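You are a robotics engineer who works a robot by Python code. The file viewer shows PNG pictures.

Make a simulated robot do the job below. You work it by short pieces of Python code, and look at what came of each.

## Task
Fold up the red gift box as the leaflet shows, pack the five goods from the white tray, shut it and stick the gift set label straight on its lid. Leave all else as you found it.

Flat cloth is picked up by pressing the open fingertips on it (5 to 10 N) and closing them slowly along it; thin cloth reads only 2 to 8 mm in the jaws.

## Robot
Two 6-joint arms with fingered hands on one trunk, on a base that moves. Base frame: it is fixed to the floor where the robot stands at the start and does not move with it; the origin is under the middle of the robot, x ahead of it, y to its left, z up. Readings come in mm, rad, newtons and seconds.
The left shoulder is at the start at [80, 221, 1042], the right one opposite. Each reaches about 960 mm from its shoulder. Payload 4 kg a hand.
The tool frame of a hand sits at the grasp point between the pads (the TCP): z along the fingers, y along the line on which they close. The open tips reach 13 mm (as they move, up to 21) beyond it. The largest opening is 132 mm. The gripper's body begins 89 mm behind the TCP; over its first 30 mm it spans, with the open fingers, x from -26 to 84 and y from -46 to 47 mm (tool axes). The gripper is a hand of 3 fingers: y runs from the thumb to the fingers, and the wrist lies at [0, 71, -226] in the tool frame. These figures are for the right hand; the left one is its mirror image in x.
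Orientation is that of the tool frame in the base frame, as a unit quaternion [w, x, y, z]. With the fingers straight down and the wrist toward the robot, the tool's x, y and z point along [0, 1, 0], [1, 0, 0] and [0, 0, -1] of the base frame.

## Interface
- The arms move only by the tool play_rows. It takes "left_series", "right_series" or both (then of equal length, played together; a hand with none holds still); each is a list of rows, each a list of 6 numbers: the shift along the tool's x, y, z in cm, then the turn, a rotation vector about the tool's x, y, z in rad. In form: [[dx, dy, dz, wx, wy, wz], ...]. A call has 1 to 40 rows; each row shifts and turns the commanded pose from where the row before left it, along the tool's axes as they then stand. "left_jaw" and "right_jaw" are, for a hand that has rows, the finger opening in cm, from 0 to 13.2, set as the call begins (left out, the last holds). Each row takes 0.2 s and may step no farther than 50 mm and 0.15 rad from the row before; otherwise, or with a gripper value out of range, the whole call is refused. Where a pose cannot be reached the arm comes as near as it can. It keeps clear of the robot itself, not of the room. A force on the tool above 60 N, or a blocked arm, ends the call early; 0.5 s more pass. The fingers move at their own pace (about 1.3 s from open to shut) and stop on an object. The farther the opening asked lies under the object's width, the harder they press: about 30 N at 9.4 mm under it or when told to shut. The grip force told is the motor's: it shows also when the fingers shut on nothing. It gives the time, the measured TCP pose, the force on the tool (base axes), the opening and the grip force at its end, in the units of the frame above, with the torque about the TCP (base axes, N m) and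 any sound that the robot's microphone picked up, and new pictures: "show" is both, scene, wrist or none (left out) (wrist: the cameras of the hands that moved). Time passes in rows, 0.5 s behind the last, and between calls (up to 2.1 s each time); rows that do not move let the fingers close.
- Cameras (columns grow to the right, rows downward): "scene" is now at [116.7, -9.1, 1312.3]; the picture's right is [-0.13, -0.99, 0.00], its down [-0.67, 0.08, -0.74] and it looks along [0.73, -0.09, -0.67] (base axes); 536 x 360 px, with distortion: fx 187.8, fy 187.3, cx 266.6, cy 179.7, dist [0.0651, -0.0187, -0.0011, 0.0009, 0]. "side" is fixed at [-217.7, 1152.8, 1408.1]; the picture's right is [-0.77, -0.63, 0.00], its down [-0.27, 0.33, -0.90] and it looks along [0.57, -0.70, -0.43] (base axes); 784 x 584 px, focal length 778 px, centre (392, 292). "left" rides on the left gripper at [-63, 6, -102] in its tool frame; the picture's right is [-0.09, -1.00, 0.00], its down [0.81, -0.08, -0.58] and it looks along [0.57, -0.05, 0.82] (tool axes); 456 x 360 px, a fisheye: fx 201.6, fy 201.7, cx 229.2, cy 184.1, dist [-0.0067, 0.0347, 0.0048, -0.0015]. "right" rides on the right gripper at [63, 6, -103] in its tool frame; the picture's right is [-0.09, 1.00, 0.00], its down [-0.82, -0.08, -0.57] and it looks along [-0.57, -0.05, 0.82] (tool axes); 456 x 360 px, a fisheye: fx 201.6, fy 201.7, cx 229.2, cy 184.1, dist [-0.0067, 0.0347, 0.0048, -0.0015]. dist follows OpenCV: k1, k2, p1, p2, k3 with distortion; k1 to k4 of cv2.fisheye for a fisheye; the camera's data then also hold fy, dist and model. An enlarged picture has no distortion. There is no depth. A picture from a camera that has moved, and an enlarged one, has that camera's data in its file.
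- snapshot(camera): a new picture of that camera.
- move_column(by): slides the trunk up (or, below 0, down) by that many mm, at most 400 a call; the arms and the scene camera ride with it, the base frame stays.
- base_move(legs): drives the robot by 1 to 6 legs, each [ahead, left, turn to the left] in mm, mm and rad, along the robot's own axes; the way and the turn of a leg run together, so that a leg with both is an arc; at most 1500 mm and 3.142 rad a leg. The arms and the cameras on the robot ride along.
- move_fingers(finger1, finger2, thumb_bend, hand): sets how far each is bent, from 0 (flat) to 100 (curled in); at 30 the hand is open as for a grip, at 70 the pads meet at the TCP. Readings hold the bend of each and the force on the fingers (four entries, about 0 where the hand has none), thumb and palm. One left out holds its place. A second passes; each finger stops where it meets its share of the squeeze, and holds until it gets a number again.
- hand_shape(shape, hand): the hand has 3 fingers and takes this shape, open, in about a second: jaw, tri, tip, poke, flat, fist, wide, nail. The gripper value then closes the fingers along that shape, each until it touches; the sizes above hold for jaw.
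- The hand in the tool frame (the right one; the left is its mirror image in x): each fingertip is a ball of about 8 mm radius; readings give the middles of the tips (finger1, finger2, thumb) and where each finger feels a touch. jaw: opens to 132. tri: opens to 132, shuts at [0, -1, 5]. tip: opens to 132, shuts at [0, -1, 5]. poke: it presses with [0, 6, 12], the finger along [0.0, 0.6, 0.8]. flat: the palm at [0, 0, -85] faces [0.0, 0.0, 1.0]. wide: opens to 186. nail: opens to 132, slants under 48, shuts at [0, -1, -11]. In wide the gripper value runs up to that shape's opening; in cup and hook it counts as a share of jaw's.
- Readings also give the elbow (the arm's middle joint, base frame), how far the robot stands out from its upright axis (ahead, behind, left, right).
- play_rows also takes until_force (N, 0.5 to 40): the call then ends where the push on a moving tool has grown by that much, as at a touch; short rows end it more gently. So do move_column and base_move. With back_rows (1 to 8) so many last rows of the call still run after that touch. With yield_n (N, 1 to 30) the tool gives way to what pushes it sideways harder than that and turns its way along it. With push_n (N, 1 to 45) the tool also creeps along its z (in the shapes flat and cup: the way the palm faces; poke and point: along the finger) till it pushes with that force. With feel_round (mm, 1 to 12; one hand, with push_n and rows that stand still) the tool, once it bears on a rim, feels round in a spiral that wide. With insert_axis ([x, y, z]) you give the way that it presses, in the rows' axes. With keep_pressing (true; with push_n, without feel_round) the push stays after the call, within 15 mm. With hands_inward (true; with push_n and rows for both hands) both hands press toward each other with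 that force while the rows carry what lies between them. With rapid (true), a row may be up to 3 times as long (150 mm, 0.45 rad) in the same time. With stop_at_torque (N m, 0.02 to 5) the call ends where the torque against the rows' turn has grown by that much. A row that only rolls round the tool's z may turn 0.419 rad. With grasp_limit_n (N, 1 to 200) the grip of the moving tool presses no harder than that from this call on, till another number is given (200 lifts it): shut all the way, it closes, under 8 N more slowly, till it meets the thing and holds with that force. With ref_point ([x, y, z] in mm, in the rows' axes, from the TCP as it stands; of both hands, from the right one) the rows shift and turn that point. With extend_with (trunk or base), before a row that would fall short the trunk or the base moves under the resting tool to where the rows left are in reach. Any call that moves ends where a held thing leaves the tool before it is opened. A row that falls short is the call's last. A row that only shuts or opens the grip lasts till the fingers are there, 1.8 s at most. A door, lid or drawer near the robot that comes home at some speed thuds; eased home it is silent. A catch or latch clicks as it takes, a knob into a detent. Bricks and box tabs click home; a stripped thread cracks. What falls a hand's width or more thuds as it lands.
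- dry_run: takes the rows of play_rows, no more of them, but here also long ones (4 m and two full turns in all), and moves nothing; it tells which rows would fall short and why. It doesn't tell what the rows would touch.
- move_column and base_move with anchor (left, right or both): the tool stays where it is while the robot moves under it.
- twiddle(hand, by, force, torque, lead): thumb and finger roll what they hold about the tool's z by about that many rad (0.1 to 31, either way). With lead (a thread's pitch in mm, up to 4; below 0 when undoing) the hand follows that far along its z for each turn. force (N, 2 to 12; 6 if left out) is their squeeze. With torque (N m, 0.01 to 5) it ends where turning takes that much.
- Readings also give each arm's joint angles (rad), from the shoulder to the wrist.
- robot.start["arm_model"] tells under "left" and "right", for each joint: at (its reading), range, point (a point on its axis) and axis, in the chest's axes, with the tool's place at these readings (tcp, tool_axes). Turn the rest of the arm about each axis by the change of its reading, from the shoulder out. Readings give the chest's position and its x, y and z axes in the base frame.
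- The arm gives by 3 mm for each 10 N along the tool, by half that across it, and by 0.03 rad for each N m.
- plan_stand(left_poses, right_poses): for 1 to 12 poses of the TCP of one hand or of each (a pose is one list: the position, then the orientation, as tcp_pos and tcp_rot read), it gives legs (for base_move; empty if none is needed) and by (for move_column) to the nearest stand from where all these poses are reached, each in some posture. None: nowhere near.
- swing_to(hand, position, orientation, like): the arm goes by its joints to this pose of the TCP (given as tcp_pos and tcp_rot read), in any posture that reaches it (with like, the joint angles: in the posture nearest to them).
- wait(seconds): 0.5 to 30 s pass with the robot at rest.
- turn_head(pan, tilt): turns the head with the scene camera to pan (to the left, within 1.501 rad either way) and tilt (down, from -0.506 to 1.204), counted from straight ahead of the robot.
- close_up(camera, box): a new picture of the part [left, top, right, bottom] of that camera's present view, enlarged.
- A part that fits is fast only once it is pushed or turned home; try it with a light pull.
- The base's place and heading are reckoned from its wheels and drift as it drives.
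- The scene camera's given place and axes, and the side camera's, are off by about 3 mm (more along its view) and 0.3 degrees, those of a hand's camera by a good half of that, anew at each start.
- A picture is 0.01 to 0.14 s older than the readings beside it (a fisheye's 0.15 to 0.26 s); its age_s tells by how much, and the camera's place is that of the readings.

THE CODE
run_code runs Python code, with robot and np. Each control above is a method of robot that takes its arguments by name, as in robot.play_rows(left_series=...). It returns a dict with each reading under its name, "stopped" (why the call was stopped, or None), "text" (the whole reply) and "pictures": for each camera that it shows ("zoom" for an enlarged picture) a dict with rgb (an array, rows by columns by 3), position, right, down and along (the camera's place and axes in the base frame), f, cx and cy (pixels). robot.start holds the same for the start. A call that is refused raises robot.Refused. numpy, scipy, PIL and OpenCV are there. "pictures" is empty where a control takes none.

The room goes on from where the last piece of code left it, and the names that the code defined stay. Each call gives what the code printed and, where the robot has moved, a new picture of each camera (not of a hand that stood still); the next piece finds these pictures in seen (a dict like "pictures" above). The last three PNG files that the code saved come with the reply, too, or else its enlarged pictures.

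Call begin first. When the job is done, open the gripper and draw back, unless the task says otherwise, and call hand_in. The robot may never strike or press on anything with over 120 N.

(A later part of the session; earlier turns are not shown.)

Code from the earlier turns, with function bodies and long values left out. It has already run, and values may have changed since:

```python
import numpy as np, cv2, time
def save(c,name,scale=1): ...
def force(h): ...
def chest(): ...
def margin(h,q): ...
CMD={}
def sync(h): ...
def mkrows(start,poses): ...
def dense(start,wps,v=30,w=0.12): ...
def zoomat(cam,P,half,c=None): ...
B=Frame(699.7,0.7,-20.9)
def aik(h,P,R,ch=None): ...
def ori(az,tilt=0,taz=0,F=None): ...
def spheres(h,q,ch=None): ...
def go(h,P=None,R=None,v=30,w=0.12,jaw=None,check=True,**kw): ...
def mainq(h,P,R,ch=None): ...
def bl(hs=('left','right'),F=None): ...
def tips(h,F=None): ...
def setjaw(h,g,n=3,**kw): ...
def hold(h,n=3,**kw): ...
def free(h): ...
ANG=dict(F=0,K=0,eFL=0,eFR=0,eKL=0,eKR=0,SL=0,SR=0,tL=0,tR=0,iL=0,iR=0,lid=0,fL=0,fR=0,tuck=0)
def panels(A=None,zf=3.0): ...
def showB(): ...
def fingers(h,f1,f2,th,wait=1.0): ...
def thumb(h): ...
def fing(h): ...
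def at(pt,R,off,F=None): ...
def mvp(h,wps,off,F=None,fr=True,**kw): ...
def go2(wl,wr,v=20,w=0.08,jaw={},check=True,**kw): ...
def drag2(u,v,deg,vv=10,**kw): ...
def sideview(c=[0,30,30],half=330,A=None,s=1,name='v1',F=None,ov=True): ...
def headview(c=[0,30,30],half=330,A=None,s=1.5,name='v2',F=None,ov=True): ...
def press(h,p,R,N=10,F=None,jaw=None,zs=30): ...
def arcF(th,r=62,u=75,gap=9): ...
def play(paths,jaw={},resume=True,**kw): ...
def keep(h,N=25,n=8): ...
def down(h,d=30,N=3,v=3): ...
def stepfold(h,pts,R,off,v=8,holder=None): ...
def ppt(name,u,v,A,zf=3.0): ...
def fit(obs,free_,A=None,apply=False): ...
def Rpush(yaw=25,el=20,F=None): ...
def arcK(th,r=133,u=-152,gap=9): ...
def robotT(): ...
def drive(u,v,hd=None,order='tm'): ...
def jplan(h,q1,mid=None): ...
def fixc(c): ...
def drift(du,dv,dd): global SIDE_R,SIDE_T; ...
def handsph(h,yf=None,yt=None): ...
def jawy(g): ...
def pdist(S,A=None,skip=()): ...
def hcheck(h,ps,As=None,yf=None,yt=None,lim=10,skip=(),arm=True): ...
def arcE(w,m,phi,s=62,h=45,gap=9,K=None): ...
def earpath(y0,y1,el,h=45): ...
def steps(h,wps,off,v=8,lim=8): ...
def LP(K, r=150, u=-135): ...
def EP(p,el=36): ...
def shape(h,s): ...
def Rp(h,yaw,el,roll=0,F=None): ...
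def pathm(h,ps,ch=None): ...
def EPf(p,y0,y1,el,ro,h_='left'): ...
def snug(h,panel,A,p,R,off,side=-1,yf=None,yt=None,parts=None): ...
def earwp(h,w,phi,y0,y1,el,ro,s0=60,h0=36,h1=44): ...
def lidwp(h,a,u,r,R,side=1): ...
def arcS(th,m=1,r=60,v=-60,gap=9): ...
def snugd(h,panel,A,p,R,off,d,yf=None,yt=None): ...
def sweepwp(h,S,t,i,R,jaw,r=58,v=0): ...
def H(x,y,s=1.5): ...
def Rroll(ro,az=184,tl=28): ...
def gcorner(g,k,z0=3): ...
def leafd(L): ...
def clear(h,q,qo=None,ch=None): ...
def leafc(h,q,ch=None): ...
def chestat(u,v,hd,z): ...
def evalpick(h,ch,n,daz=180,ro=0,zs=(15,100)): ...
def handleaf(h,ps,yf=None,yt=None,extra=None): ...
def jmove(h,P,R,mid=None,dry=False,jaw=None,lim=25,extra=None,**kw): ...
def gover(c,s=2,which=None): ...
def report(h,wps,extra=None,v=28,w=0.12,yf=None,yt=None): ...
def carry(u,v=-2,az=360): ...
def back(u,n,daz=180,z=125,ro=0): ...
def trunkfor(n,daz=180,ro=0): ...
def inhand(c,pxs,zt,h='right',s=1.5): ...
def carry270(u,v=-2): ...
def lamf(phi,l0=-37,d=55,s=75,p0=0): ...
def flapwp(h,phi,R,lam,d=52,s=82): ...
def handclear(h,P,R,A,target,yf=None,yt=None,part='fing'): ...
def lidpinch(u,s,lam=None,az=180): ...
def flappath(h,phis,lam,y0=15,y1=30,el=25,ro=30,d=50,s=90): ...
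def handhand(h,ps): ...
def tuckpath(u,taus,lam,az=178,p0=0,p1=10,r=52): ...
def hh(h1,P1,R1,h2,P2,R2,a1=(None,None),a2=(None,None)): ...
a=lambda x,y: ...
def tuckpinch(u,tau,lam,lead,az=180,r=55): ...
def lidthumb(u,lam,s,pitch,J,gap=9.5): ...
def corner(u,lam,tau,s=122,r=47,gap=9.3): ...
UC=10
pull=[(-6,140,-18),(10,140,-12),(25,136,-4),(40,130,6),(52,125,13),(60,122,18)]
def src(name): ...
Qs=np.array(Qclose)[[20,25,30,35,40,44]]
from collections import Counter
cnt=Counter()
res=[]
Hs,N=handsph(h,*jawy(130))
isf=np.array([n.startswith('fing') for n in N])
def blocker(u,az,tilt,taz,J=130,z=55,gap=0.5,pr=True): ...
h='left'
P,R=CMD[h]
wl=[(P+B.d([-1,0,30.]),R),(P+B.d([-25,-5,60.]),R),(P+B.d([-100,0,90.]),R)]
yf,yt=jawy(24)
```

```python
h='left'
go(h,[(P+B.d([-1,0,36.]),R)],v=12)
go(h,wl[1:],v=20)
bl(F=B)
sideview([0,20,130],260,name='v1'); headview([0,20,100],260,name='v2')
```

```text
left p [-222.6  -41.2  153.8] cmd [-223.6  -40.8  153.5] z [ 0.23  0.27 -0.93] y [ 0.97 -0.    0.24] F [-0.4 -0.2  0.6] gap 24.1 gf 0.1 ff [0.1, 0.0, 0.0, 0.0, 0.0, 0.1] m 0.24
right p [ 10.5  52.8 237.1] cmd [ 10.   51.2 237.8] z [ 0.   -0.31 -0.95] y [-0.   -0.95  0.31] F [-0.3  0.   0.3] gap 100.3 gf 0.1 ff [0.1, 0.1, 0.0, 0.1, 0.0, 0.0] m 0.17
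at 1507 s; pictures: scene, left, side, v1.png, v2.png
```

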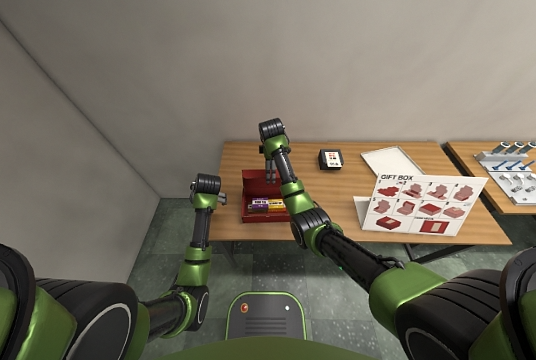

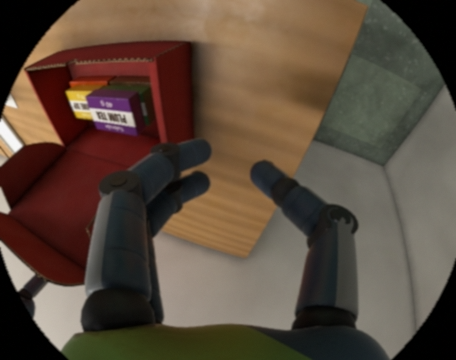

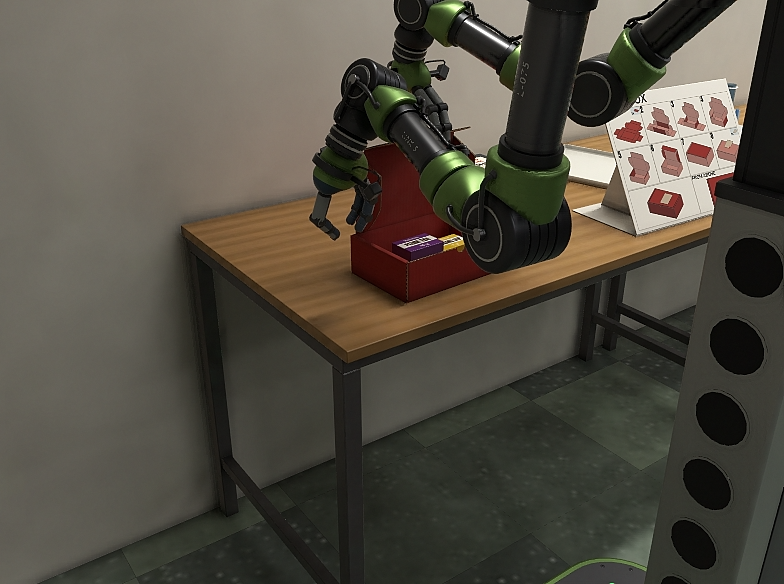

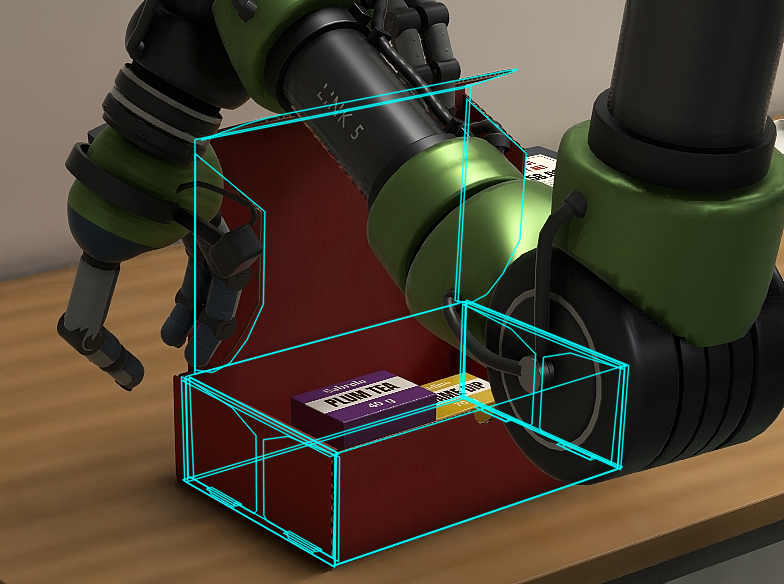

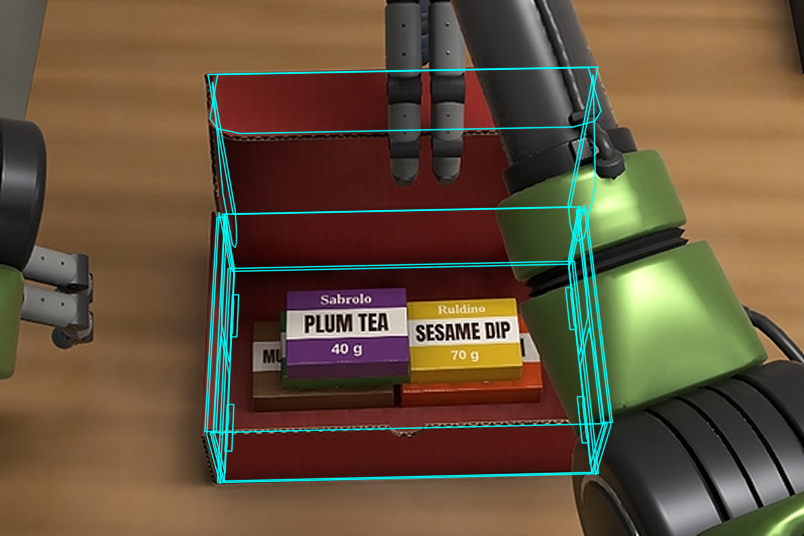

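```python
h='right'
def pullat(lam):
    a=np.array(pull,float); return lidthumb(UC,lam,np.interp(lam,a[:,0],a[:,1]),np.interp(lam,a[:,0],a[:,2]),100)
go(h,[pullat(l) for l in (0,5,10,15,20,25)],v=6,w=0.05)
hold(h,3); bl(h,B)
ANG['lid']=25
headview([0,20,100],200,name='v2'); sideview([0,20,130],260,name='v1')
```

```text
right p [ 10.5 -23.6 215.4] cmd [ 10.  -25.4 212.9] z [ 0.01 -0.07 -1.  ] y [-0.   -1.    0.07] F [-0.1  1.   0.5] gap 100.4 gf 0.1 ff [0.0, 0.0, 0.0, 0.1, 1.2, 0.1] m 0.23
at 1513 s; pictures: scene, right, side, v2.png, v1.png
```

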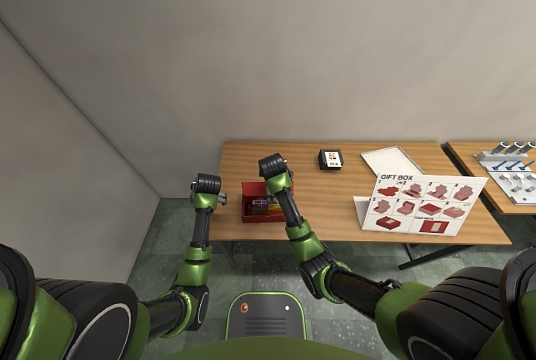

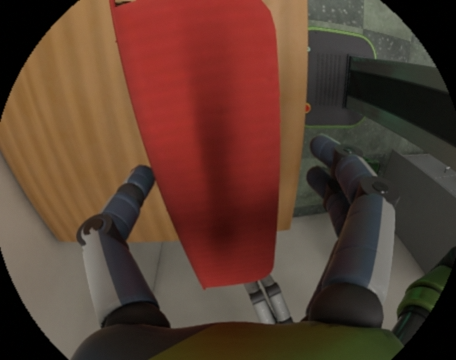

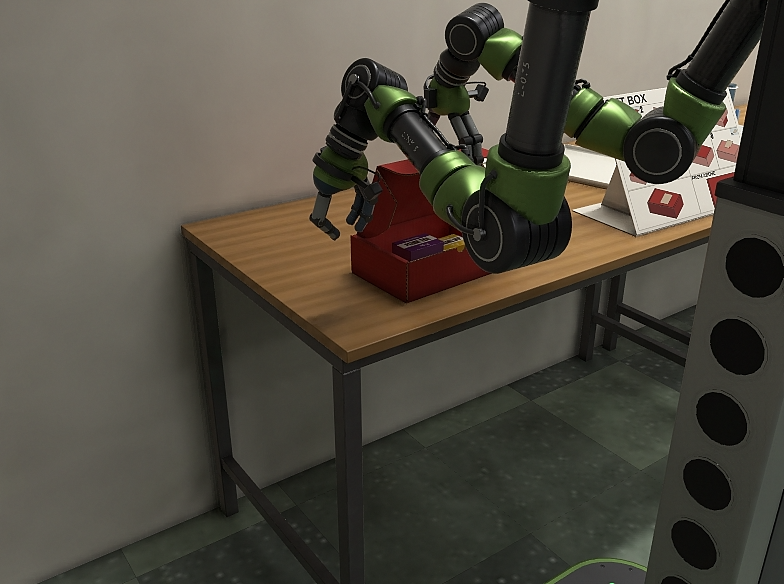

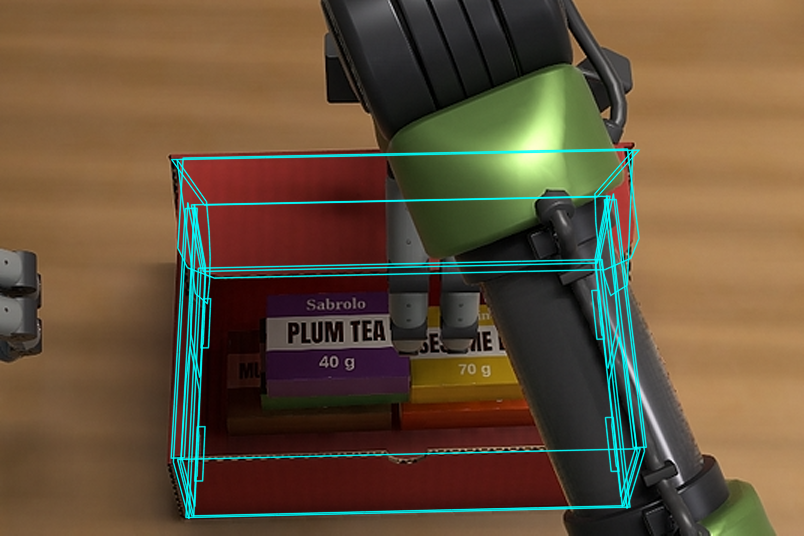

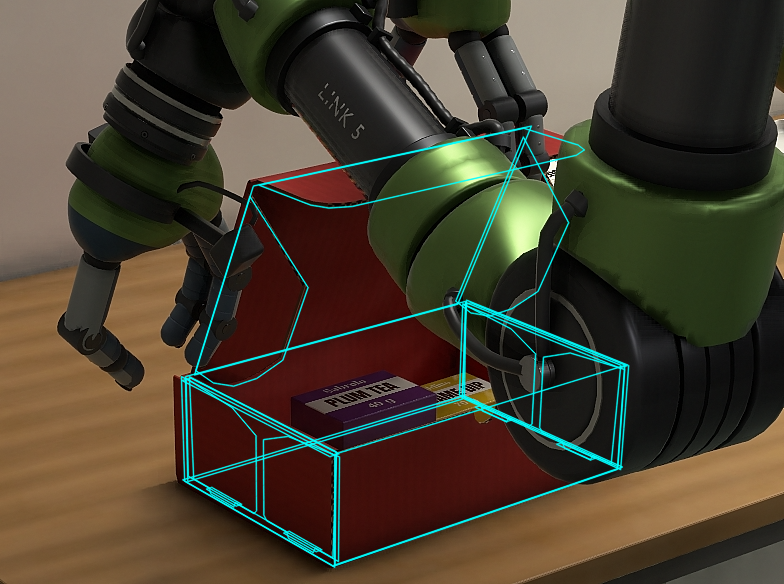

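```python
h='right'
for l in (29,33,38):
    go(h,[pullat(l)],v=4,w=0.04); hold(h,3); bl(h,B)
ANG['lid']=37
z=zoomat('left',B.w([110,40,85]),130); save(np.clip(z['rgb']*1.0,0,255)**0.7*255**0.3,'v2',1.5)
z=zoomat('side',B.w([-110,30,90]),150); save(np.clip(z['rgb']*1.0,0,255)**0.7*255**0.3,'v1')
headview([0,20,100],200,name='v3')
```

```text
right p [ 11.8 -31.8 205.1] cmd [ 10.  -33.7 205. ] z [ 0.   -0.02 -1.  ] y [-0.   -1.    0.02] F [-0.3  0.8  1.4] gap 100.2 gf 0.0 ff [0.0, 0.0, 0.0, 0.0, 1.4, 0.0] m 0.25
right p [ 12.  -38.  195.9] cmd [ 10.  -41.4 196.7] z [ 0.    0.03 -1.  ] y [-0.   -1.   -0.03] F [0.  0.6 1.5] gap 100.2 gf 0.0 ff [0.0, 0.0, 0.1, 0.0, 1.3, 0.0] m 0.28
right p [ 13.4 -48.3 186.8] cmd [ 10.  -50.2 185.6] z [ 0.    0.09 -1.  ] y [ 0.   -1.   -0.09] F [-0.2  0.9  1.4] gap 100.8 gf 0.1 ff [0.1, 0.0, 0.0, 0.0, 1.4, 0.0] m 0.31
at 1518 s; pictures: scene, right, side, v2.png, v1.png, v3.png
```

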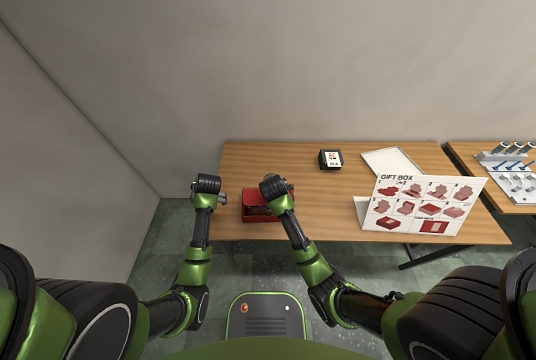

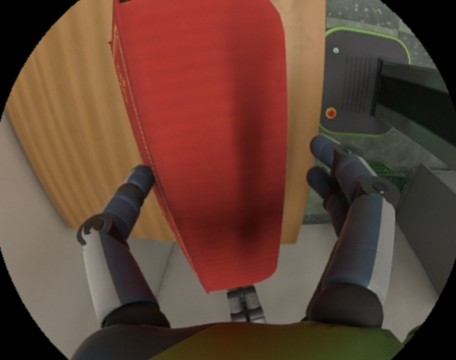

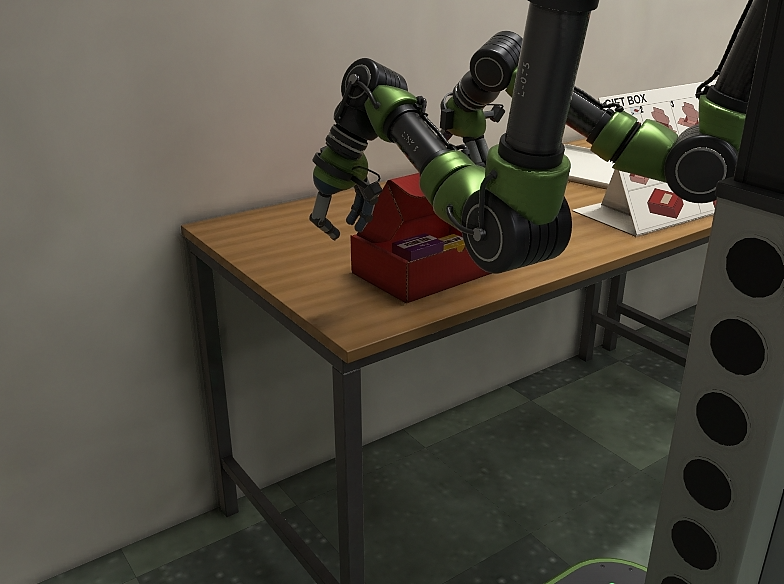

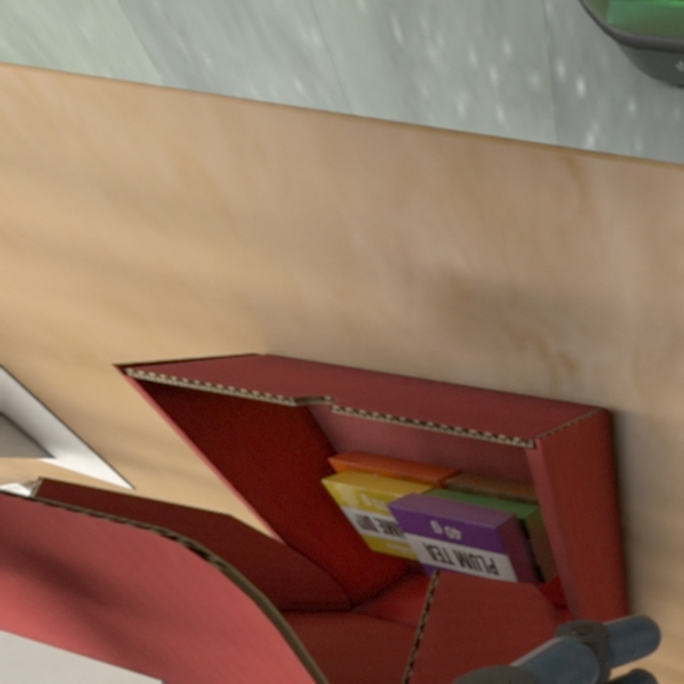

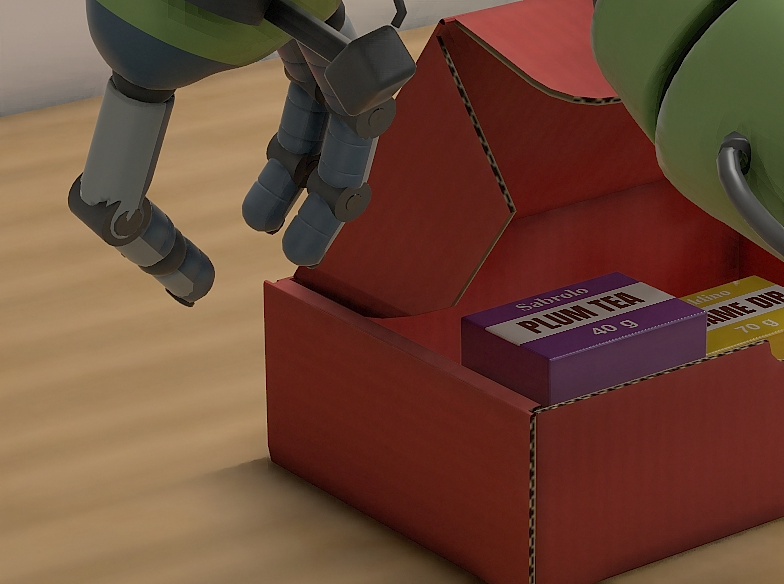

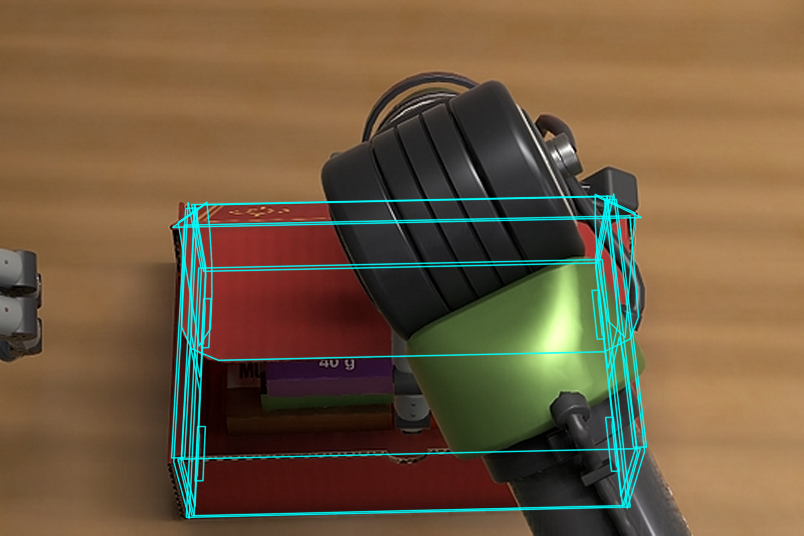

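```python
h='right'
for l in (43,48,53,58):
    go(h,[pullat(l)],v=4,w=0.04); hold(h,3); bl(h,B)
    if np.linalg.norm(force(h))>3.5: break
ANG['lid']=l
z=zoomat('left',B.w([110,20,85]),130); save(np.clip(z['rgb']*1.0,0,255)**0.7*255**0.3,'v2',1.5)
sideview([0,0,100],220,name='v1')
headview([0,0,100],200,name='v3')
```

```text
right p [ 11.9 -54.7 174.1] cmd [ 10.  -57.9 174.1] z [ 0.01  0.13 -0.99] y [-0.   -0.99 -0.13] F [0.2 0.9 1.5] gap 101.6 gf 0.2 ff [0.0, 0.0, 0.1, 0.0, 1.6, 0.0] m 0.35
right p [ 13.1 -62.9 162.8] cmd [ 10.  -64.5 162.3] z [ 0.    0.19 -0.98] y [-0.   -0.98 -0.19] F [-0.5  1.1  1.3] gap 100.3 gf 0.0 ff [0.1, 0.1, 0.0, 0.1, 1.6, 0.0] m 0.4
right p [ 11.7 -68.4 150.1] cmd [ 10.  -70.1 150.1] z [ 0.01  0.24 -0.97] y [-0.   -0.97 -0.24] F [0.4 0.4 1.6] gap 100.0 gf 0.1 ff [0.0, 0.1, 0.0, 0.0, 1.5, 0.0] m 0.46
right p [ 12.5 -73.6 137.7] cmd [ 10.  -74.7 137.4] z [ 0.01  0.29 -0.96] y [ 0.   -0.96 -0.29] F [-0.4  0.8  1.6] gap 100.9 gf 0.1 ff [0.0, 0.1, 0.1, 0.0, 1.5, 0.1] m 0.53
at 1526 s; pictures: scene, right, side, v2.png, v1.png, v3.png
```

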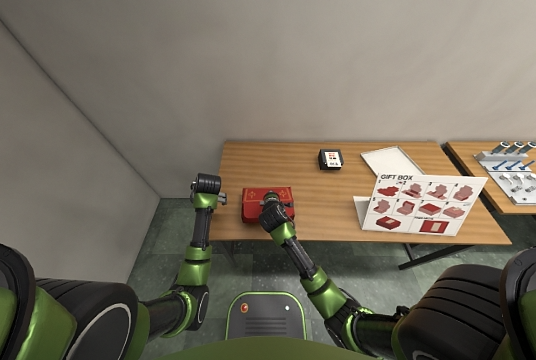

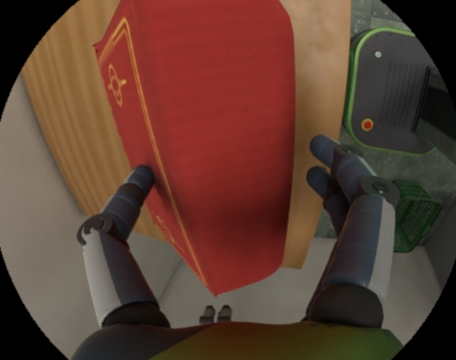

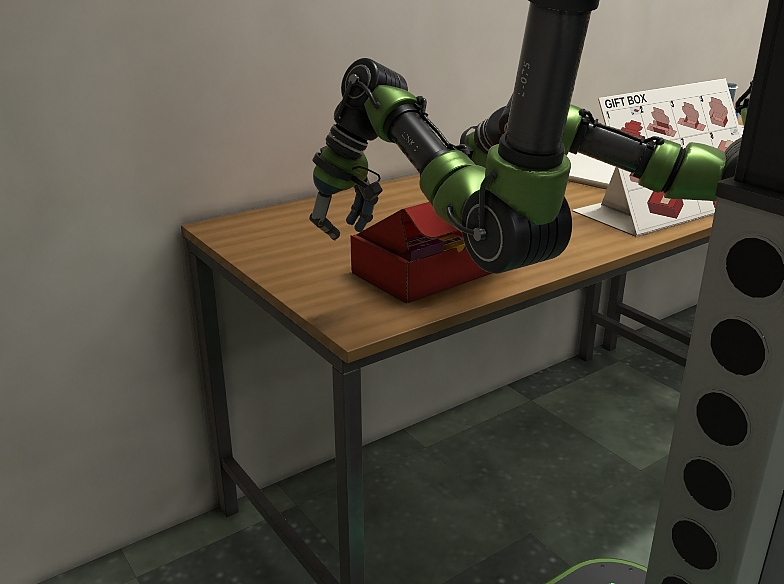

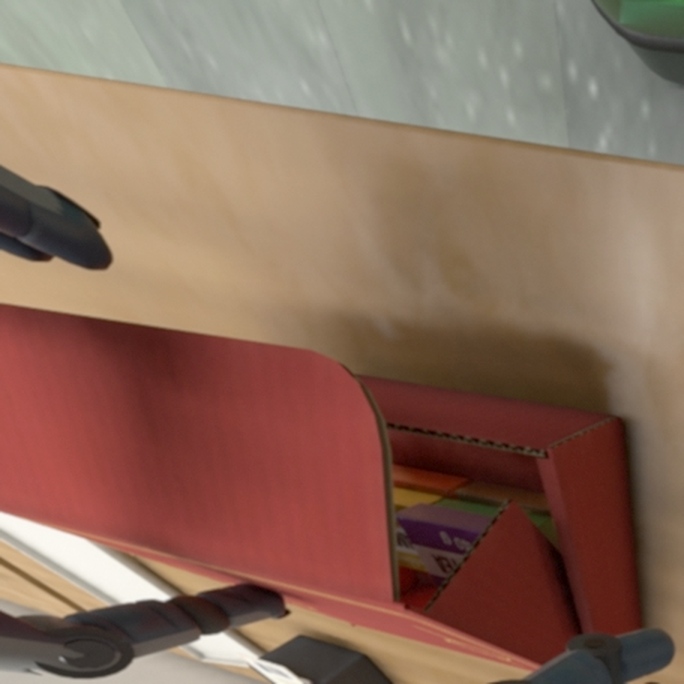

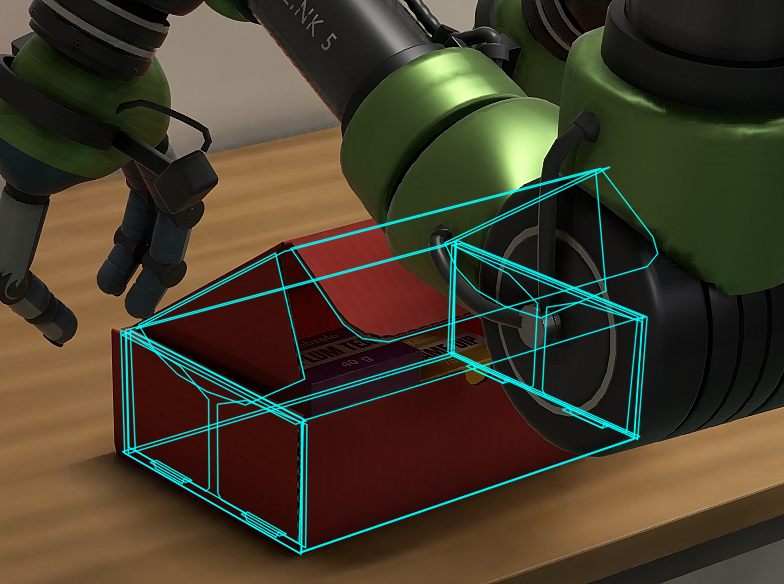

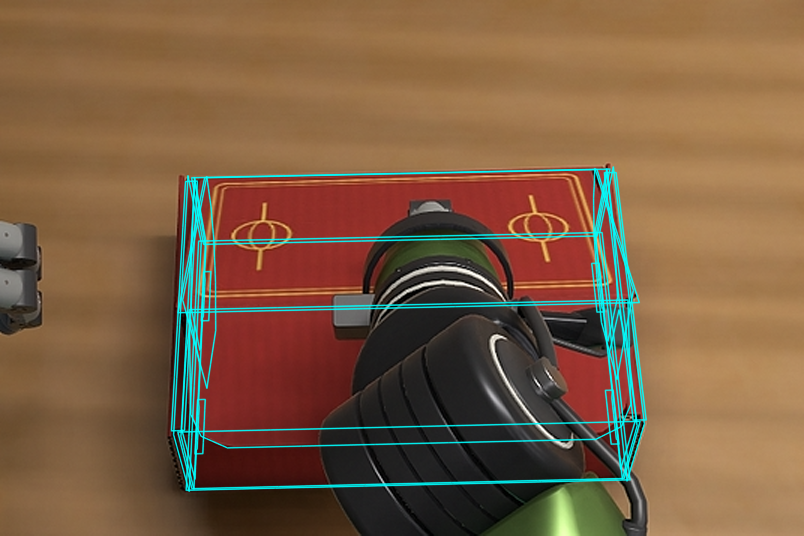

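```python
h='left'; ANG['lid']=57
Pb,Rb=blocker(20,195,30,272,gap=1.0)
Rc=CMD[h][1]
wl=[(B.w([-215,60,165]),ori(240,20,290,B)),(B.w([-150,150,150]),ori(210,28,285,B)),(Pb+B.d([-40,8,50]),Rb),(Pb+B.d([0,7,0]),Rb)]
yf,yt=jawy(130)
report(h,wl,yf=yf,yt=yt)
ps=dense(CMD[h],wl,28,0.12)
print(robot.dry_run(left_series=mkrows(CMD[h],ps))['text'][:500])
```

```text
20 195 30 272 fing2 [ 0. 93. 66.] tips [[30.0, 99.0, 61.0], [10.0, 93.0, 49.0]] low 31 arm 52 box 62 m 0.45 [-0.22  0.73  0.    0.52  0.15 -0.52 -2.55]
  near: {'K': (8, 'fing2', 17), 'lid': (9, 'fing2', 16), 'fL': (27, 'fingtip', 0)}
18 {'e': 0.0, 'm': 0.3, 'jump': 0.22, 'arm': 71, 'room': 98, 'q': array([-0.22,  0.8 ,  0.  ,  0.39,  0.18, -0.46, -2.58])} hand-leaf 454 good-box 999
every row is in reach
left fingertips at the last pose, as now bent (base frame): [[725.0, 18.0, 843.0], [726.0, -3.0, 855.0], [766.0, 8.0, 846.0]]
at 1526 s; pictures: scene, side
```

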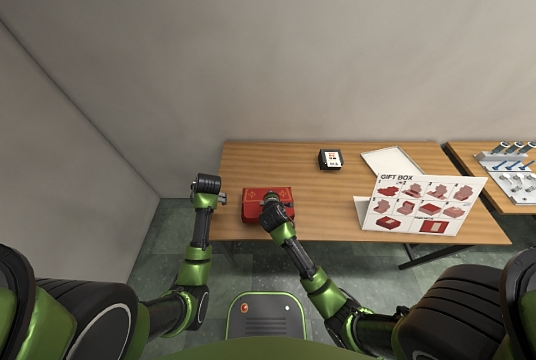

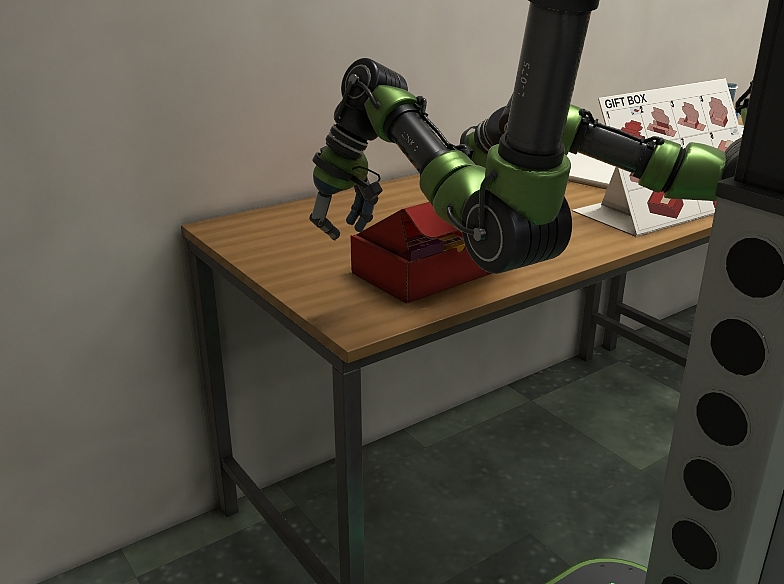

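```python
h='left'
Pb,Rb=blocker(18,196,30,276,gap=1.0)
wl=[(B.w([-215,60,165]),ori(240,20,290,B)),(B.w([-150,150,150]),ori(210,28,285,B)),(Pb+B.d([-50,8,50]),Rb),(Pb+B.d([-6,5,6]),Rb)]
report(h,wl,yf=yf,yt=yt)
free(h); go(h,wl[:3],v=22,jaw=130)
go(h,wl[3:],v=10,until_force=2.0)
go(h,[(Pb,Rb)],v=3,until_force=1.0)
hold(h,3); bl(F=B); print(tips(h,B).round(1), chest()[0])
sideview([0,0,100],220,name='v1')
headview([0,0,100],200,name='v3')
```

```text
18 196 30 276 fing2 [-2. 93. 66.] tips [[28.0, 100.0, 61.0], [8.0, 94.0, 49.0]] low 35 arm 49 box 69 m 0.50 [-0.22  0.68  0.    0.62  0.1  -0.53 -2.5 ]
  near: {'K': (6, 'fing2', 16), 'lid': (7, 'fing2', 16), 'fL': (27, 'fingtip', 0)}
17 {'e': 0.0, 'm': 0.3, 'jump': 0.12, 'arm': 69, 'room': 106, 'q': array([-0.21,  0.69,  0.  ,  0.62,  0.12, -0.55, -2.52])} hand-leaf 461 good-box 999
left p [ -0.4 166.   53.3] cmd [ -2.8 166.4  53. ] z [ 0.5   0.05 -0.86] y [ 0.25 -0.96  0.09] F [ 0.2  0.1 -0.2] gap 131.0 gf 0.1 ff [0.1, 0.0, 0.0, 0.0, 0.0, 0.1] m 0.52
right p [ 13.9 -73.7 137. ] cmd [ 10.  -74.7 137.4] z [ 0.01  0.29 -0.96] y [-0.   -0.96 -0.29] F [-0.   0.2  1.2] gap 100.3 gf 0.1 ff [0.0, 0.1, 0.0, 0.0, 1.2, 0.1] m 0.54
[[ 11.5  93.1  48.8]
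 [ 30.1  99.2  62.5]
 [-17.4 237.7  42.8]] [  36.6  201.7 1449.9]
at 1535 s; pictures: scene, left, side, v1.png, v3.png
```

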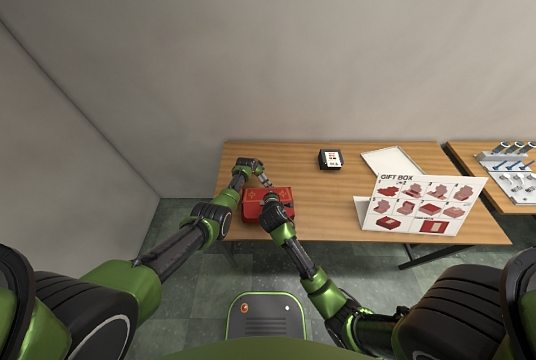

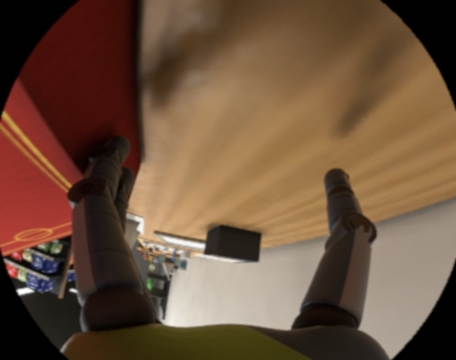

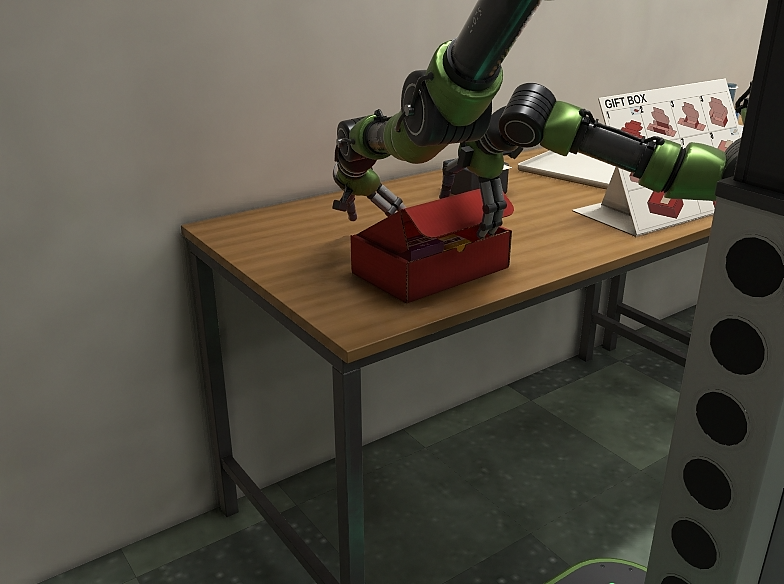

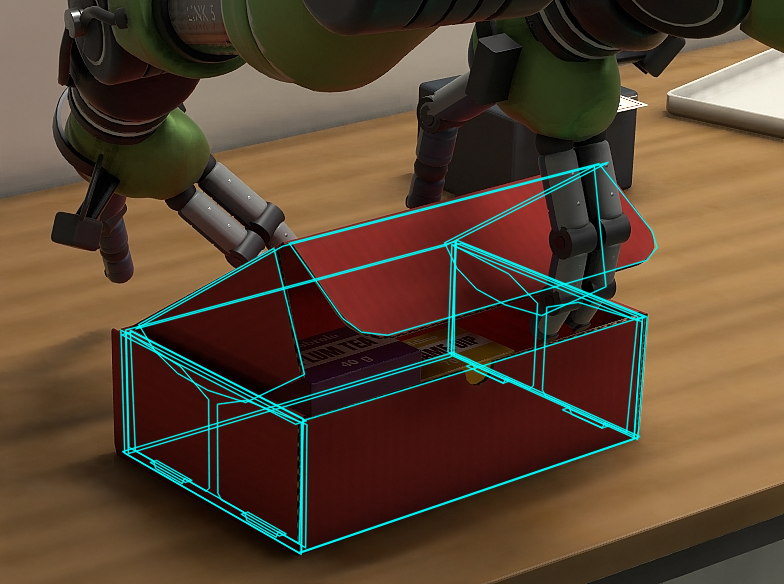

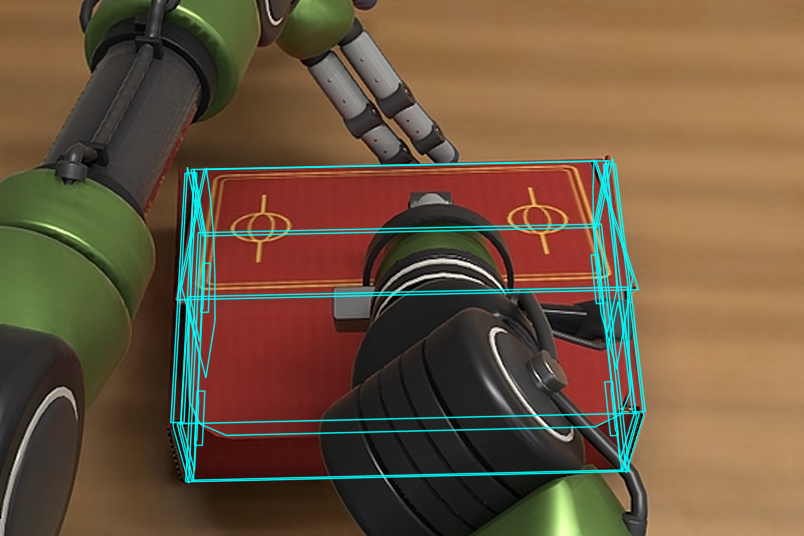

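```python
h='right'; UC=4
for tau in (62,65,75,85,95,105):
    (P,R),J,pi,A=corner(UC,59,tau); print(tau,round(J,1),round(pi,1),B.l(P).round(1))
(P,R),J0,pi0,A=corner(UC,59,63)
go(h,[lidthumb(UC,58.5,122,pi0,100)],v=5,w=0.04)
for J in (91,82,74,J0):
    go(h,[lidthumb(UC,59,122,pi0,J)],v=3,jaw=J); hold(h,1)
bl(h,B)
for tau in (74,85):
    (P,R),J,pi,A=corner(UC,59,tau); go(h,[(P,R)],v=3,w=0.04,jaw=J); hold(h,3); bl(F=B)
ANG.update(A)
sideview([0,0,100],220,name='v1')
headview([0,0,100],200,name='v3')
```

```text
62 66.1 3.2 [  4.  -60.  150.4]
65 65.3 4.9 [  4.  -59.7 149.2]
75 62.4 10.5 [  4.  -58.2 145.4]
85 59.0 16.1 [  4.  -56.  141.9]
95 54.9 21.8 [  4.  -53.3 138.9]
105 50.4 27.6 [  4.  -50.2 136.4]
right p [  4.1 -59.4 150.4] cmd [  4.  -59.8 149.7] z [-0.    0.07 -1.  ] y [ 0.   -1.   -0.07] F [0.1 0.2 0.4] gap 65.9 gf 0.0 ff [0.0, 0.0, 0.0, 0.0, 0.8, 0.0] m 0.36
left p [ -0.7 166.5  53.1] cmd [ -2.8 166.4  53. ] z [ 0.5   0.05 -0.86] y [ 0.25 -0.96  0.09] F [-0.  -0.1 -0.1] gap 131.0 gf 0.1 ff [0.1, 0.1, 0.1, 0.0, 0.1, 0.1] m 0.52
right p [  6.4 -55.7 145.8] cmd [  4.  -58.3 145.8] z [ 0.    0.17 -0.98] y [ 0.   -0.98 -0.17] F [ 0.3 -0.6  0.8] gap 62.7 gf 0.0 ff [0.2, 1.1, 0.0, 0.0, 0.1, 0.1] m 0.42
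left p [ -1.8 164.7  53.2] cmd [ -2.8 166.4  53. ] z [ 0.5   0.05 -0.86] y [ 0.25 -0.96  0.09] F [-0.1  0.   0. ] gap 131.0 gf 0.0 ff [0.3, 0.0, 0.0, 0.1, 0.0, 0.1] m 0.52
right p [  7.4 -54.5 142.4] cmd [  4.  -56.  141.9] z [ 0.    0.28 -0.96] y [ 0.   -0.96 -0.28] F [-0.  -2.1  1. ] gap 59.9 gf 0.2 ff [0.6, 1.7, 0.1, 0.1, 0.1, 0.0] m 0.5
at 1547 s; pictures: scene, right, side, v1.png, v3.png
```

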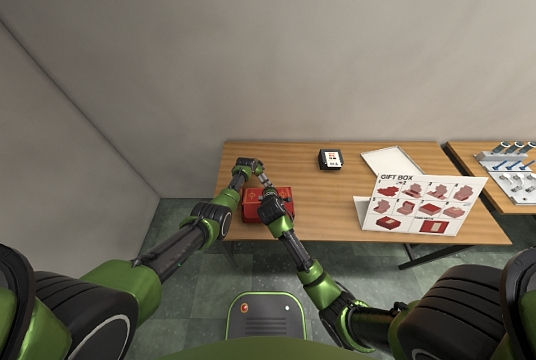

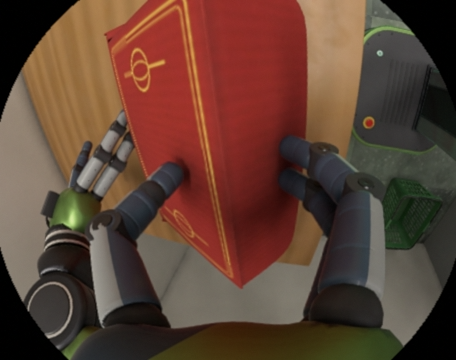

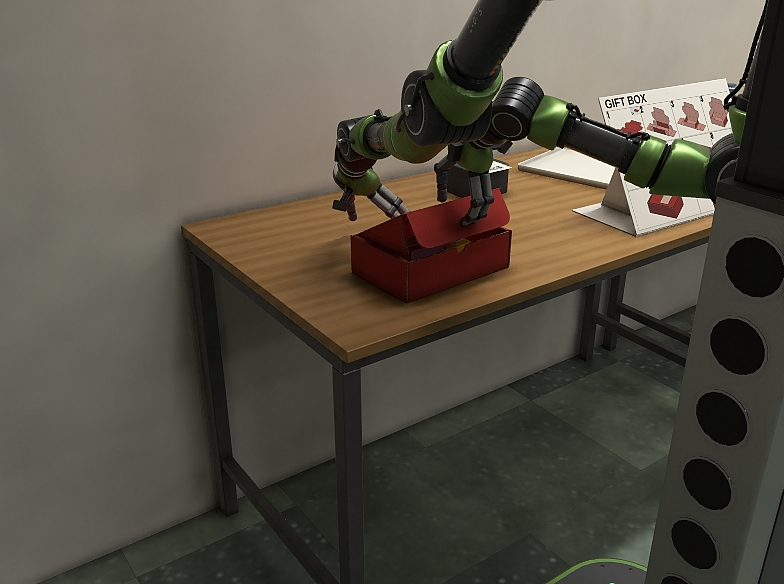

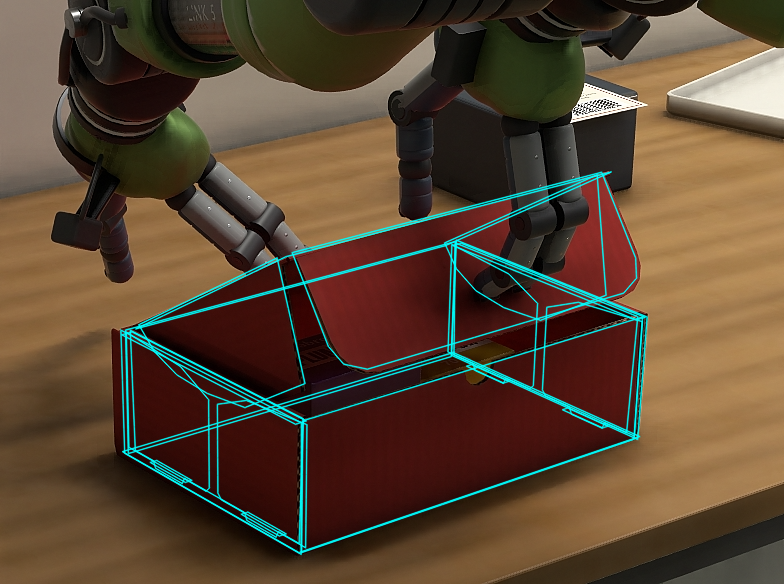

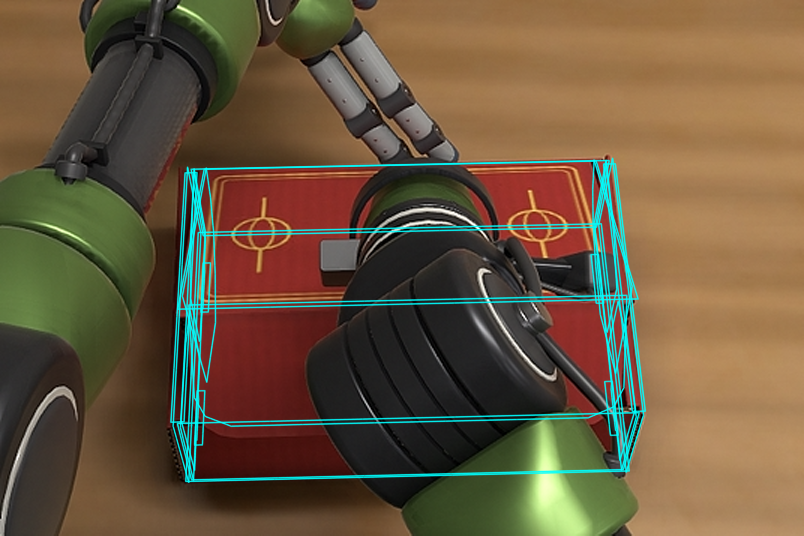

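```python
h='right'
for k,tau in enumerate((95,105)):
    (P,R),J,pi,A=corner(UC,59,tau); go(h,[(P,R)],v=2,w=0.03,jaw=J); hold(h,3); bl(F=B)
    ANG.update(A); sideview([0,-30,90],170,name='v%d'%(k+1))
headview([0,0,100],200,name='v3')
```

```text
left p [ -1.9 164.7  53.4] cmd [ -2.8 166.4  53. ] z [ 0.5   0.05 -0.86] y [ 0.25 -0.96  0.09] F [-0.1  0.9  0.2] gap 130.8 gf 0.0 ff [0.7, 0.0, 0.0, 0.0, 0.1, 0.0] m 0.52
right p [  7.1 -52.4 139.2] cmd [  4.  -53.3 138.9] z [ 0.01  0.37 -0.93] y [ 0.01 -0.93 -0.37] F [-0.6 -2.9  1.3] gap 55.1 gf 0.1 ff [1.1, 2.3, 0.1, 0.0, 0.0, 0.0] m 0.59
left p [ -1.7 165.1  53.3] cmd [ -2.8 166.4  53. ] z [ 0.5   0.05 -0.86] y [ 0.25 -0.96  0.09] F [-0.2  1.3  0. ] gap 130.4 gf 0.0 ff [2.1, 0.1, 0.0, 0.1, 0.0, 0.0] m 0.52
right p [  6.  -48.1 135.4] cmd [  4.  -50.2 136.4] z [ 0.    0.46 -0.89] y [ 0.01 -0.89 -0.46] F [ 1.1 -3.8  1.6] gap 48.6 gf 0.0 ff [1.8, 2.2, 0.1, 0.0, 0.1, 0.1] m 0.68
at 1552 s; pictures: scene, right, side, v1.png, v2.png, v3.png
```

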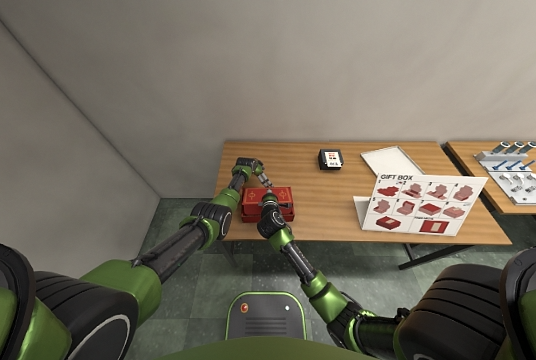

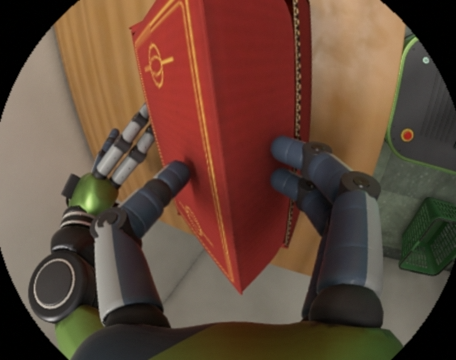

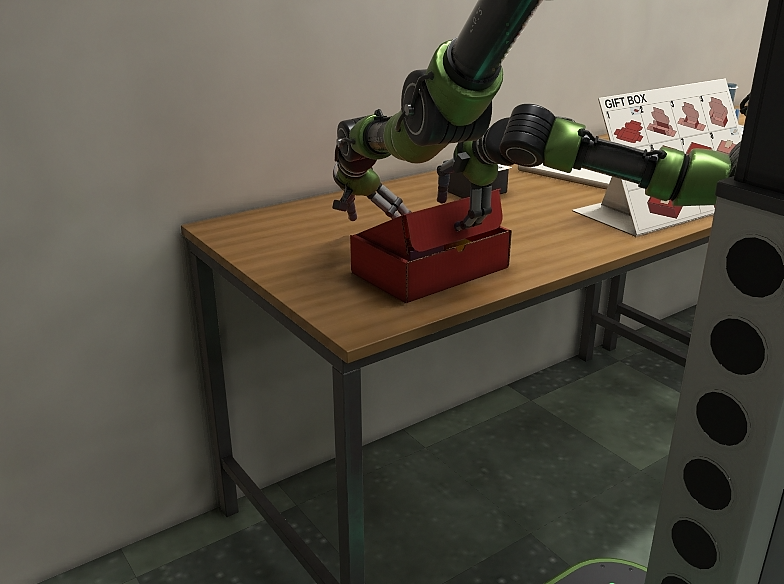

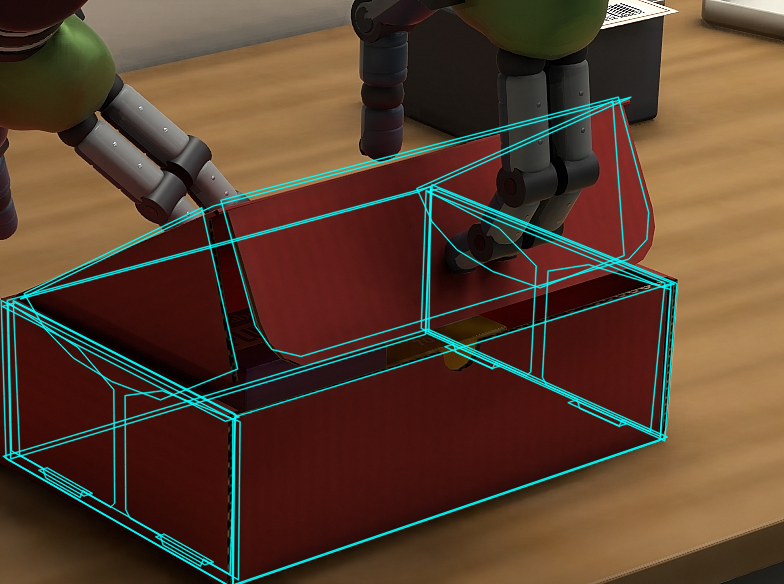

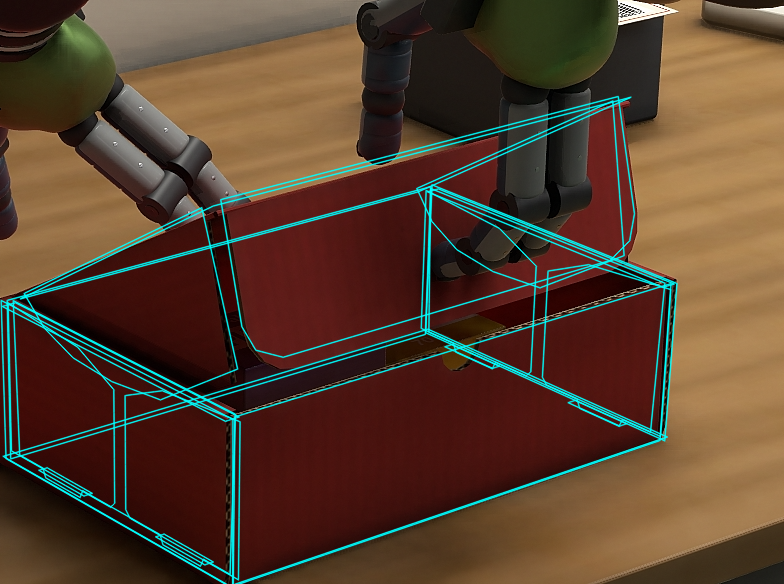

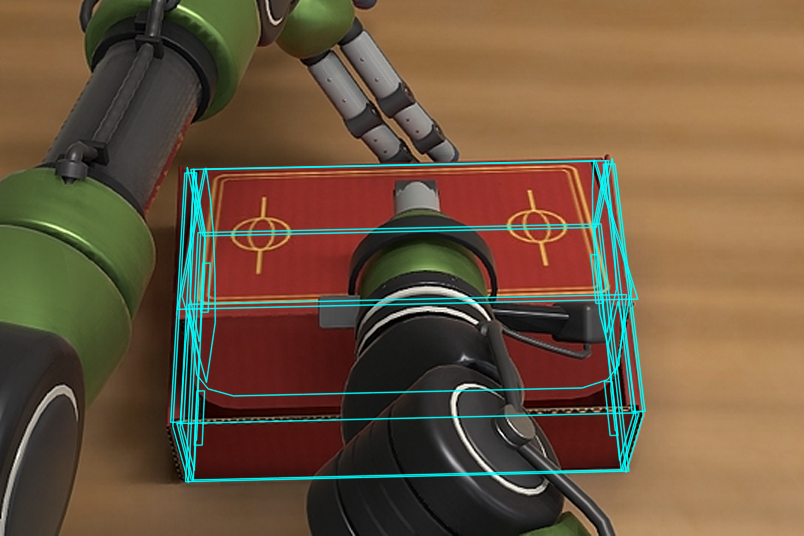

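```python
def gam(z,g=0.6): return np.clip(z['rgb']*1.0,0,255)**g*255**(1-g)
zs=zoomat('side',B.w([0,-50,100]),150); save(gam(zs),'v1')
zr=zoomat('right',B.w([50,-78,85]),90); save(gam(zr,0.7),'v2',1.5)
zh=zoomat('scene',B.w([0,-40,100]),170); save(gam(zh,0.7),'v3',1.5)
print(panels(dict(lid=0,tuck=0),0)['tuck'][0].round(1)); print(B.l(zr['position']).round(), B.l(zh['position']).round())
```

```text
[[-110.    83.5  237.5]
 [ 110.    83.5  237.5]
 [ 110.    83.5  289.5]
 [ 105.    83.5  300.5]
 [  92.    83.5  306.5]
 [ -92.    83.5  306.5]
 [-105.    83.5  300.5]
 [-110.    83.5  289.5]]
[  68. -101.  224.] [ -17. -459.  904.]
at 1552 s; pictures: v1.png, v2.png, v3.png
```

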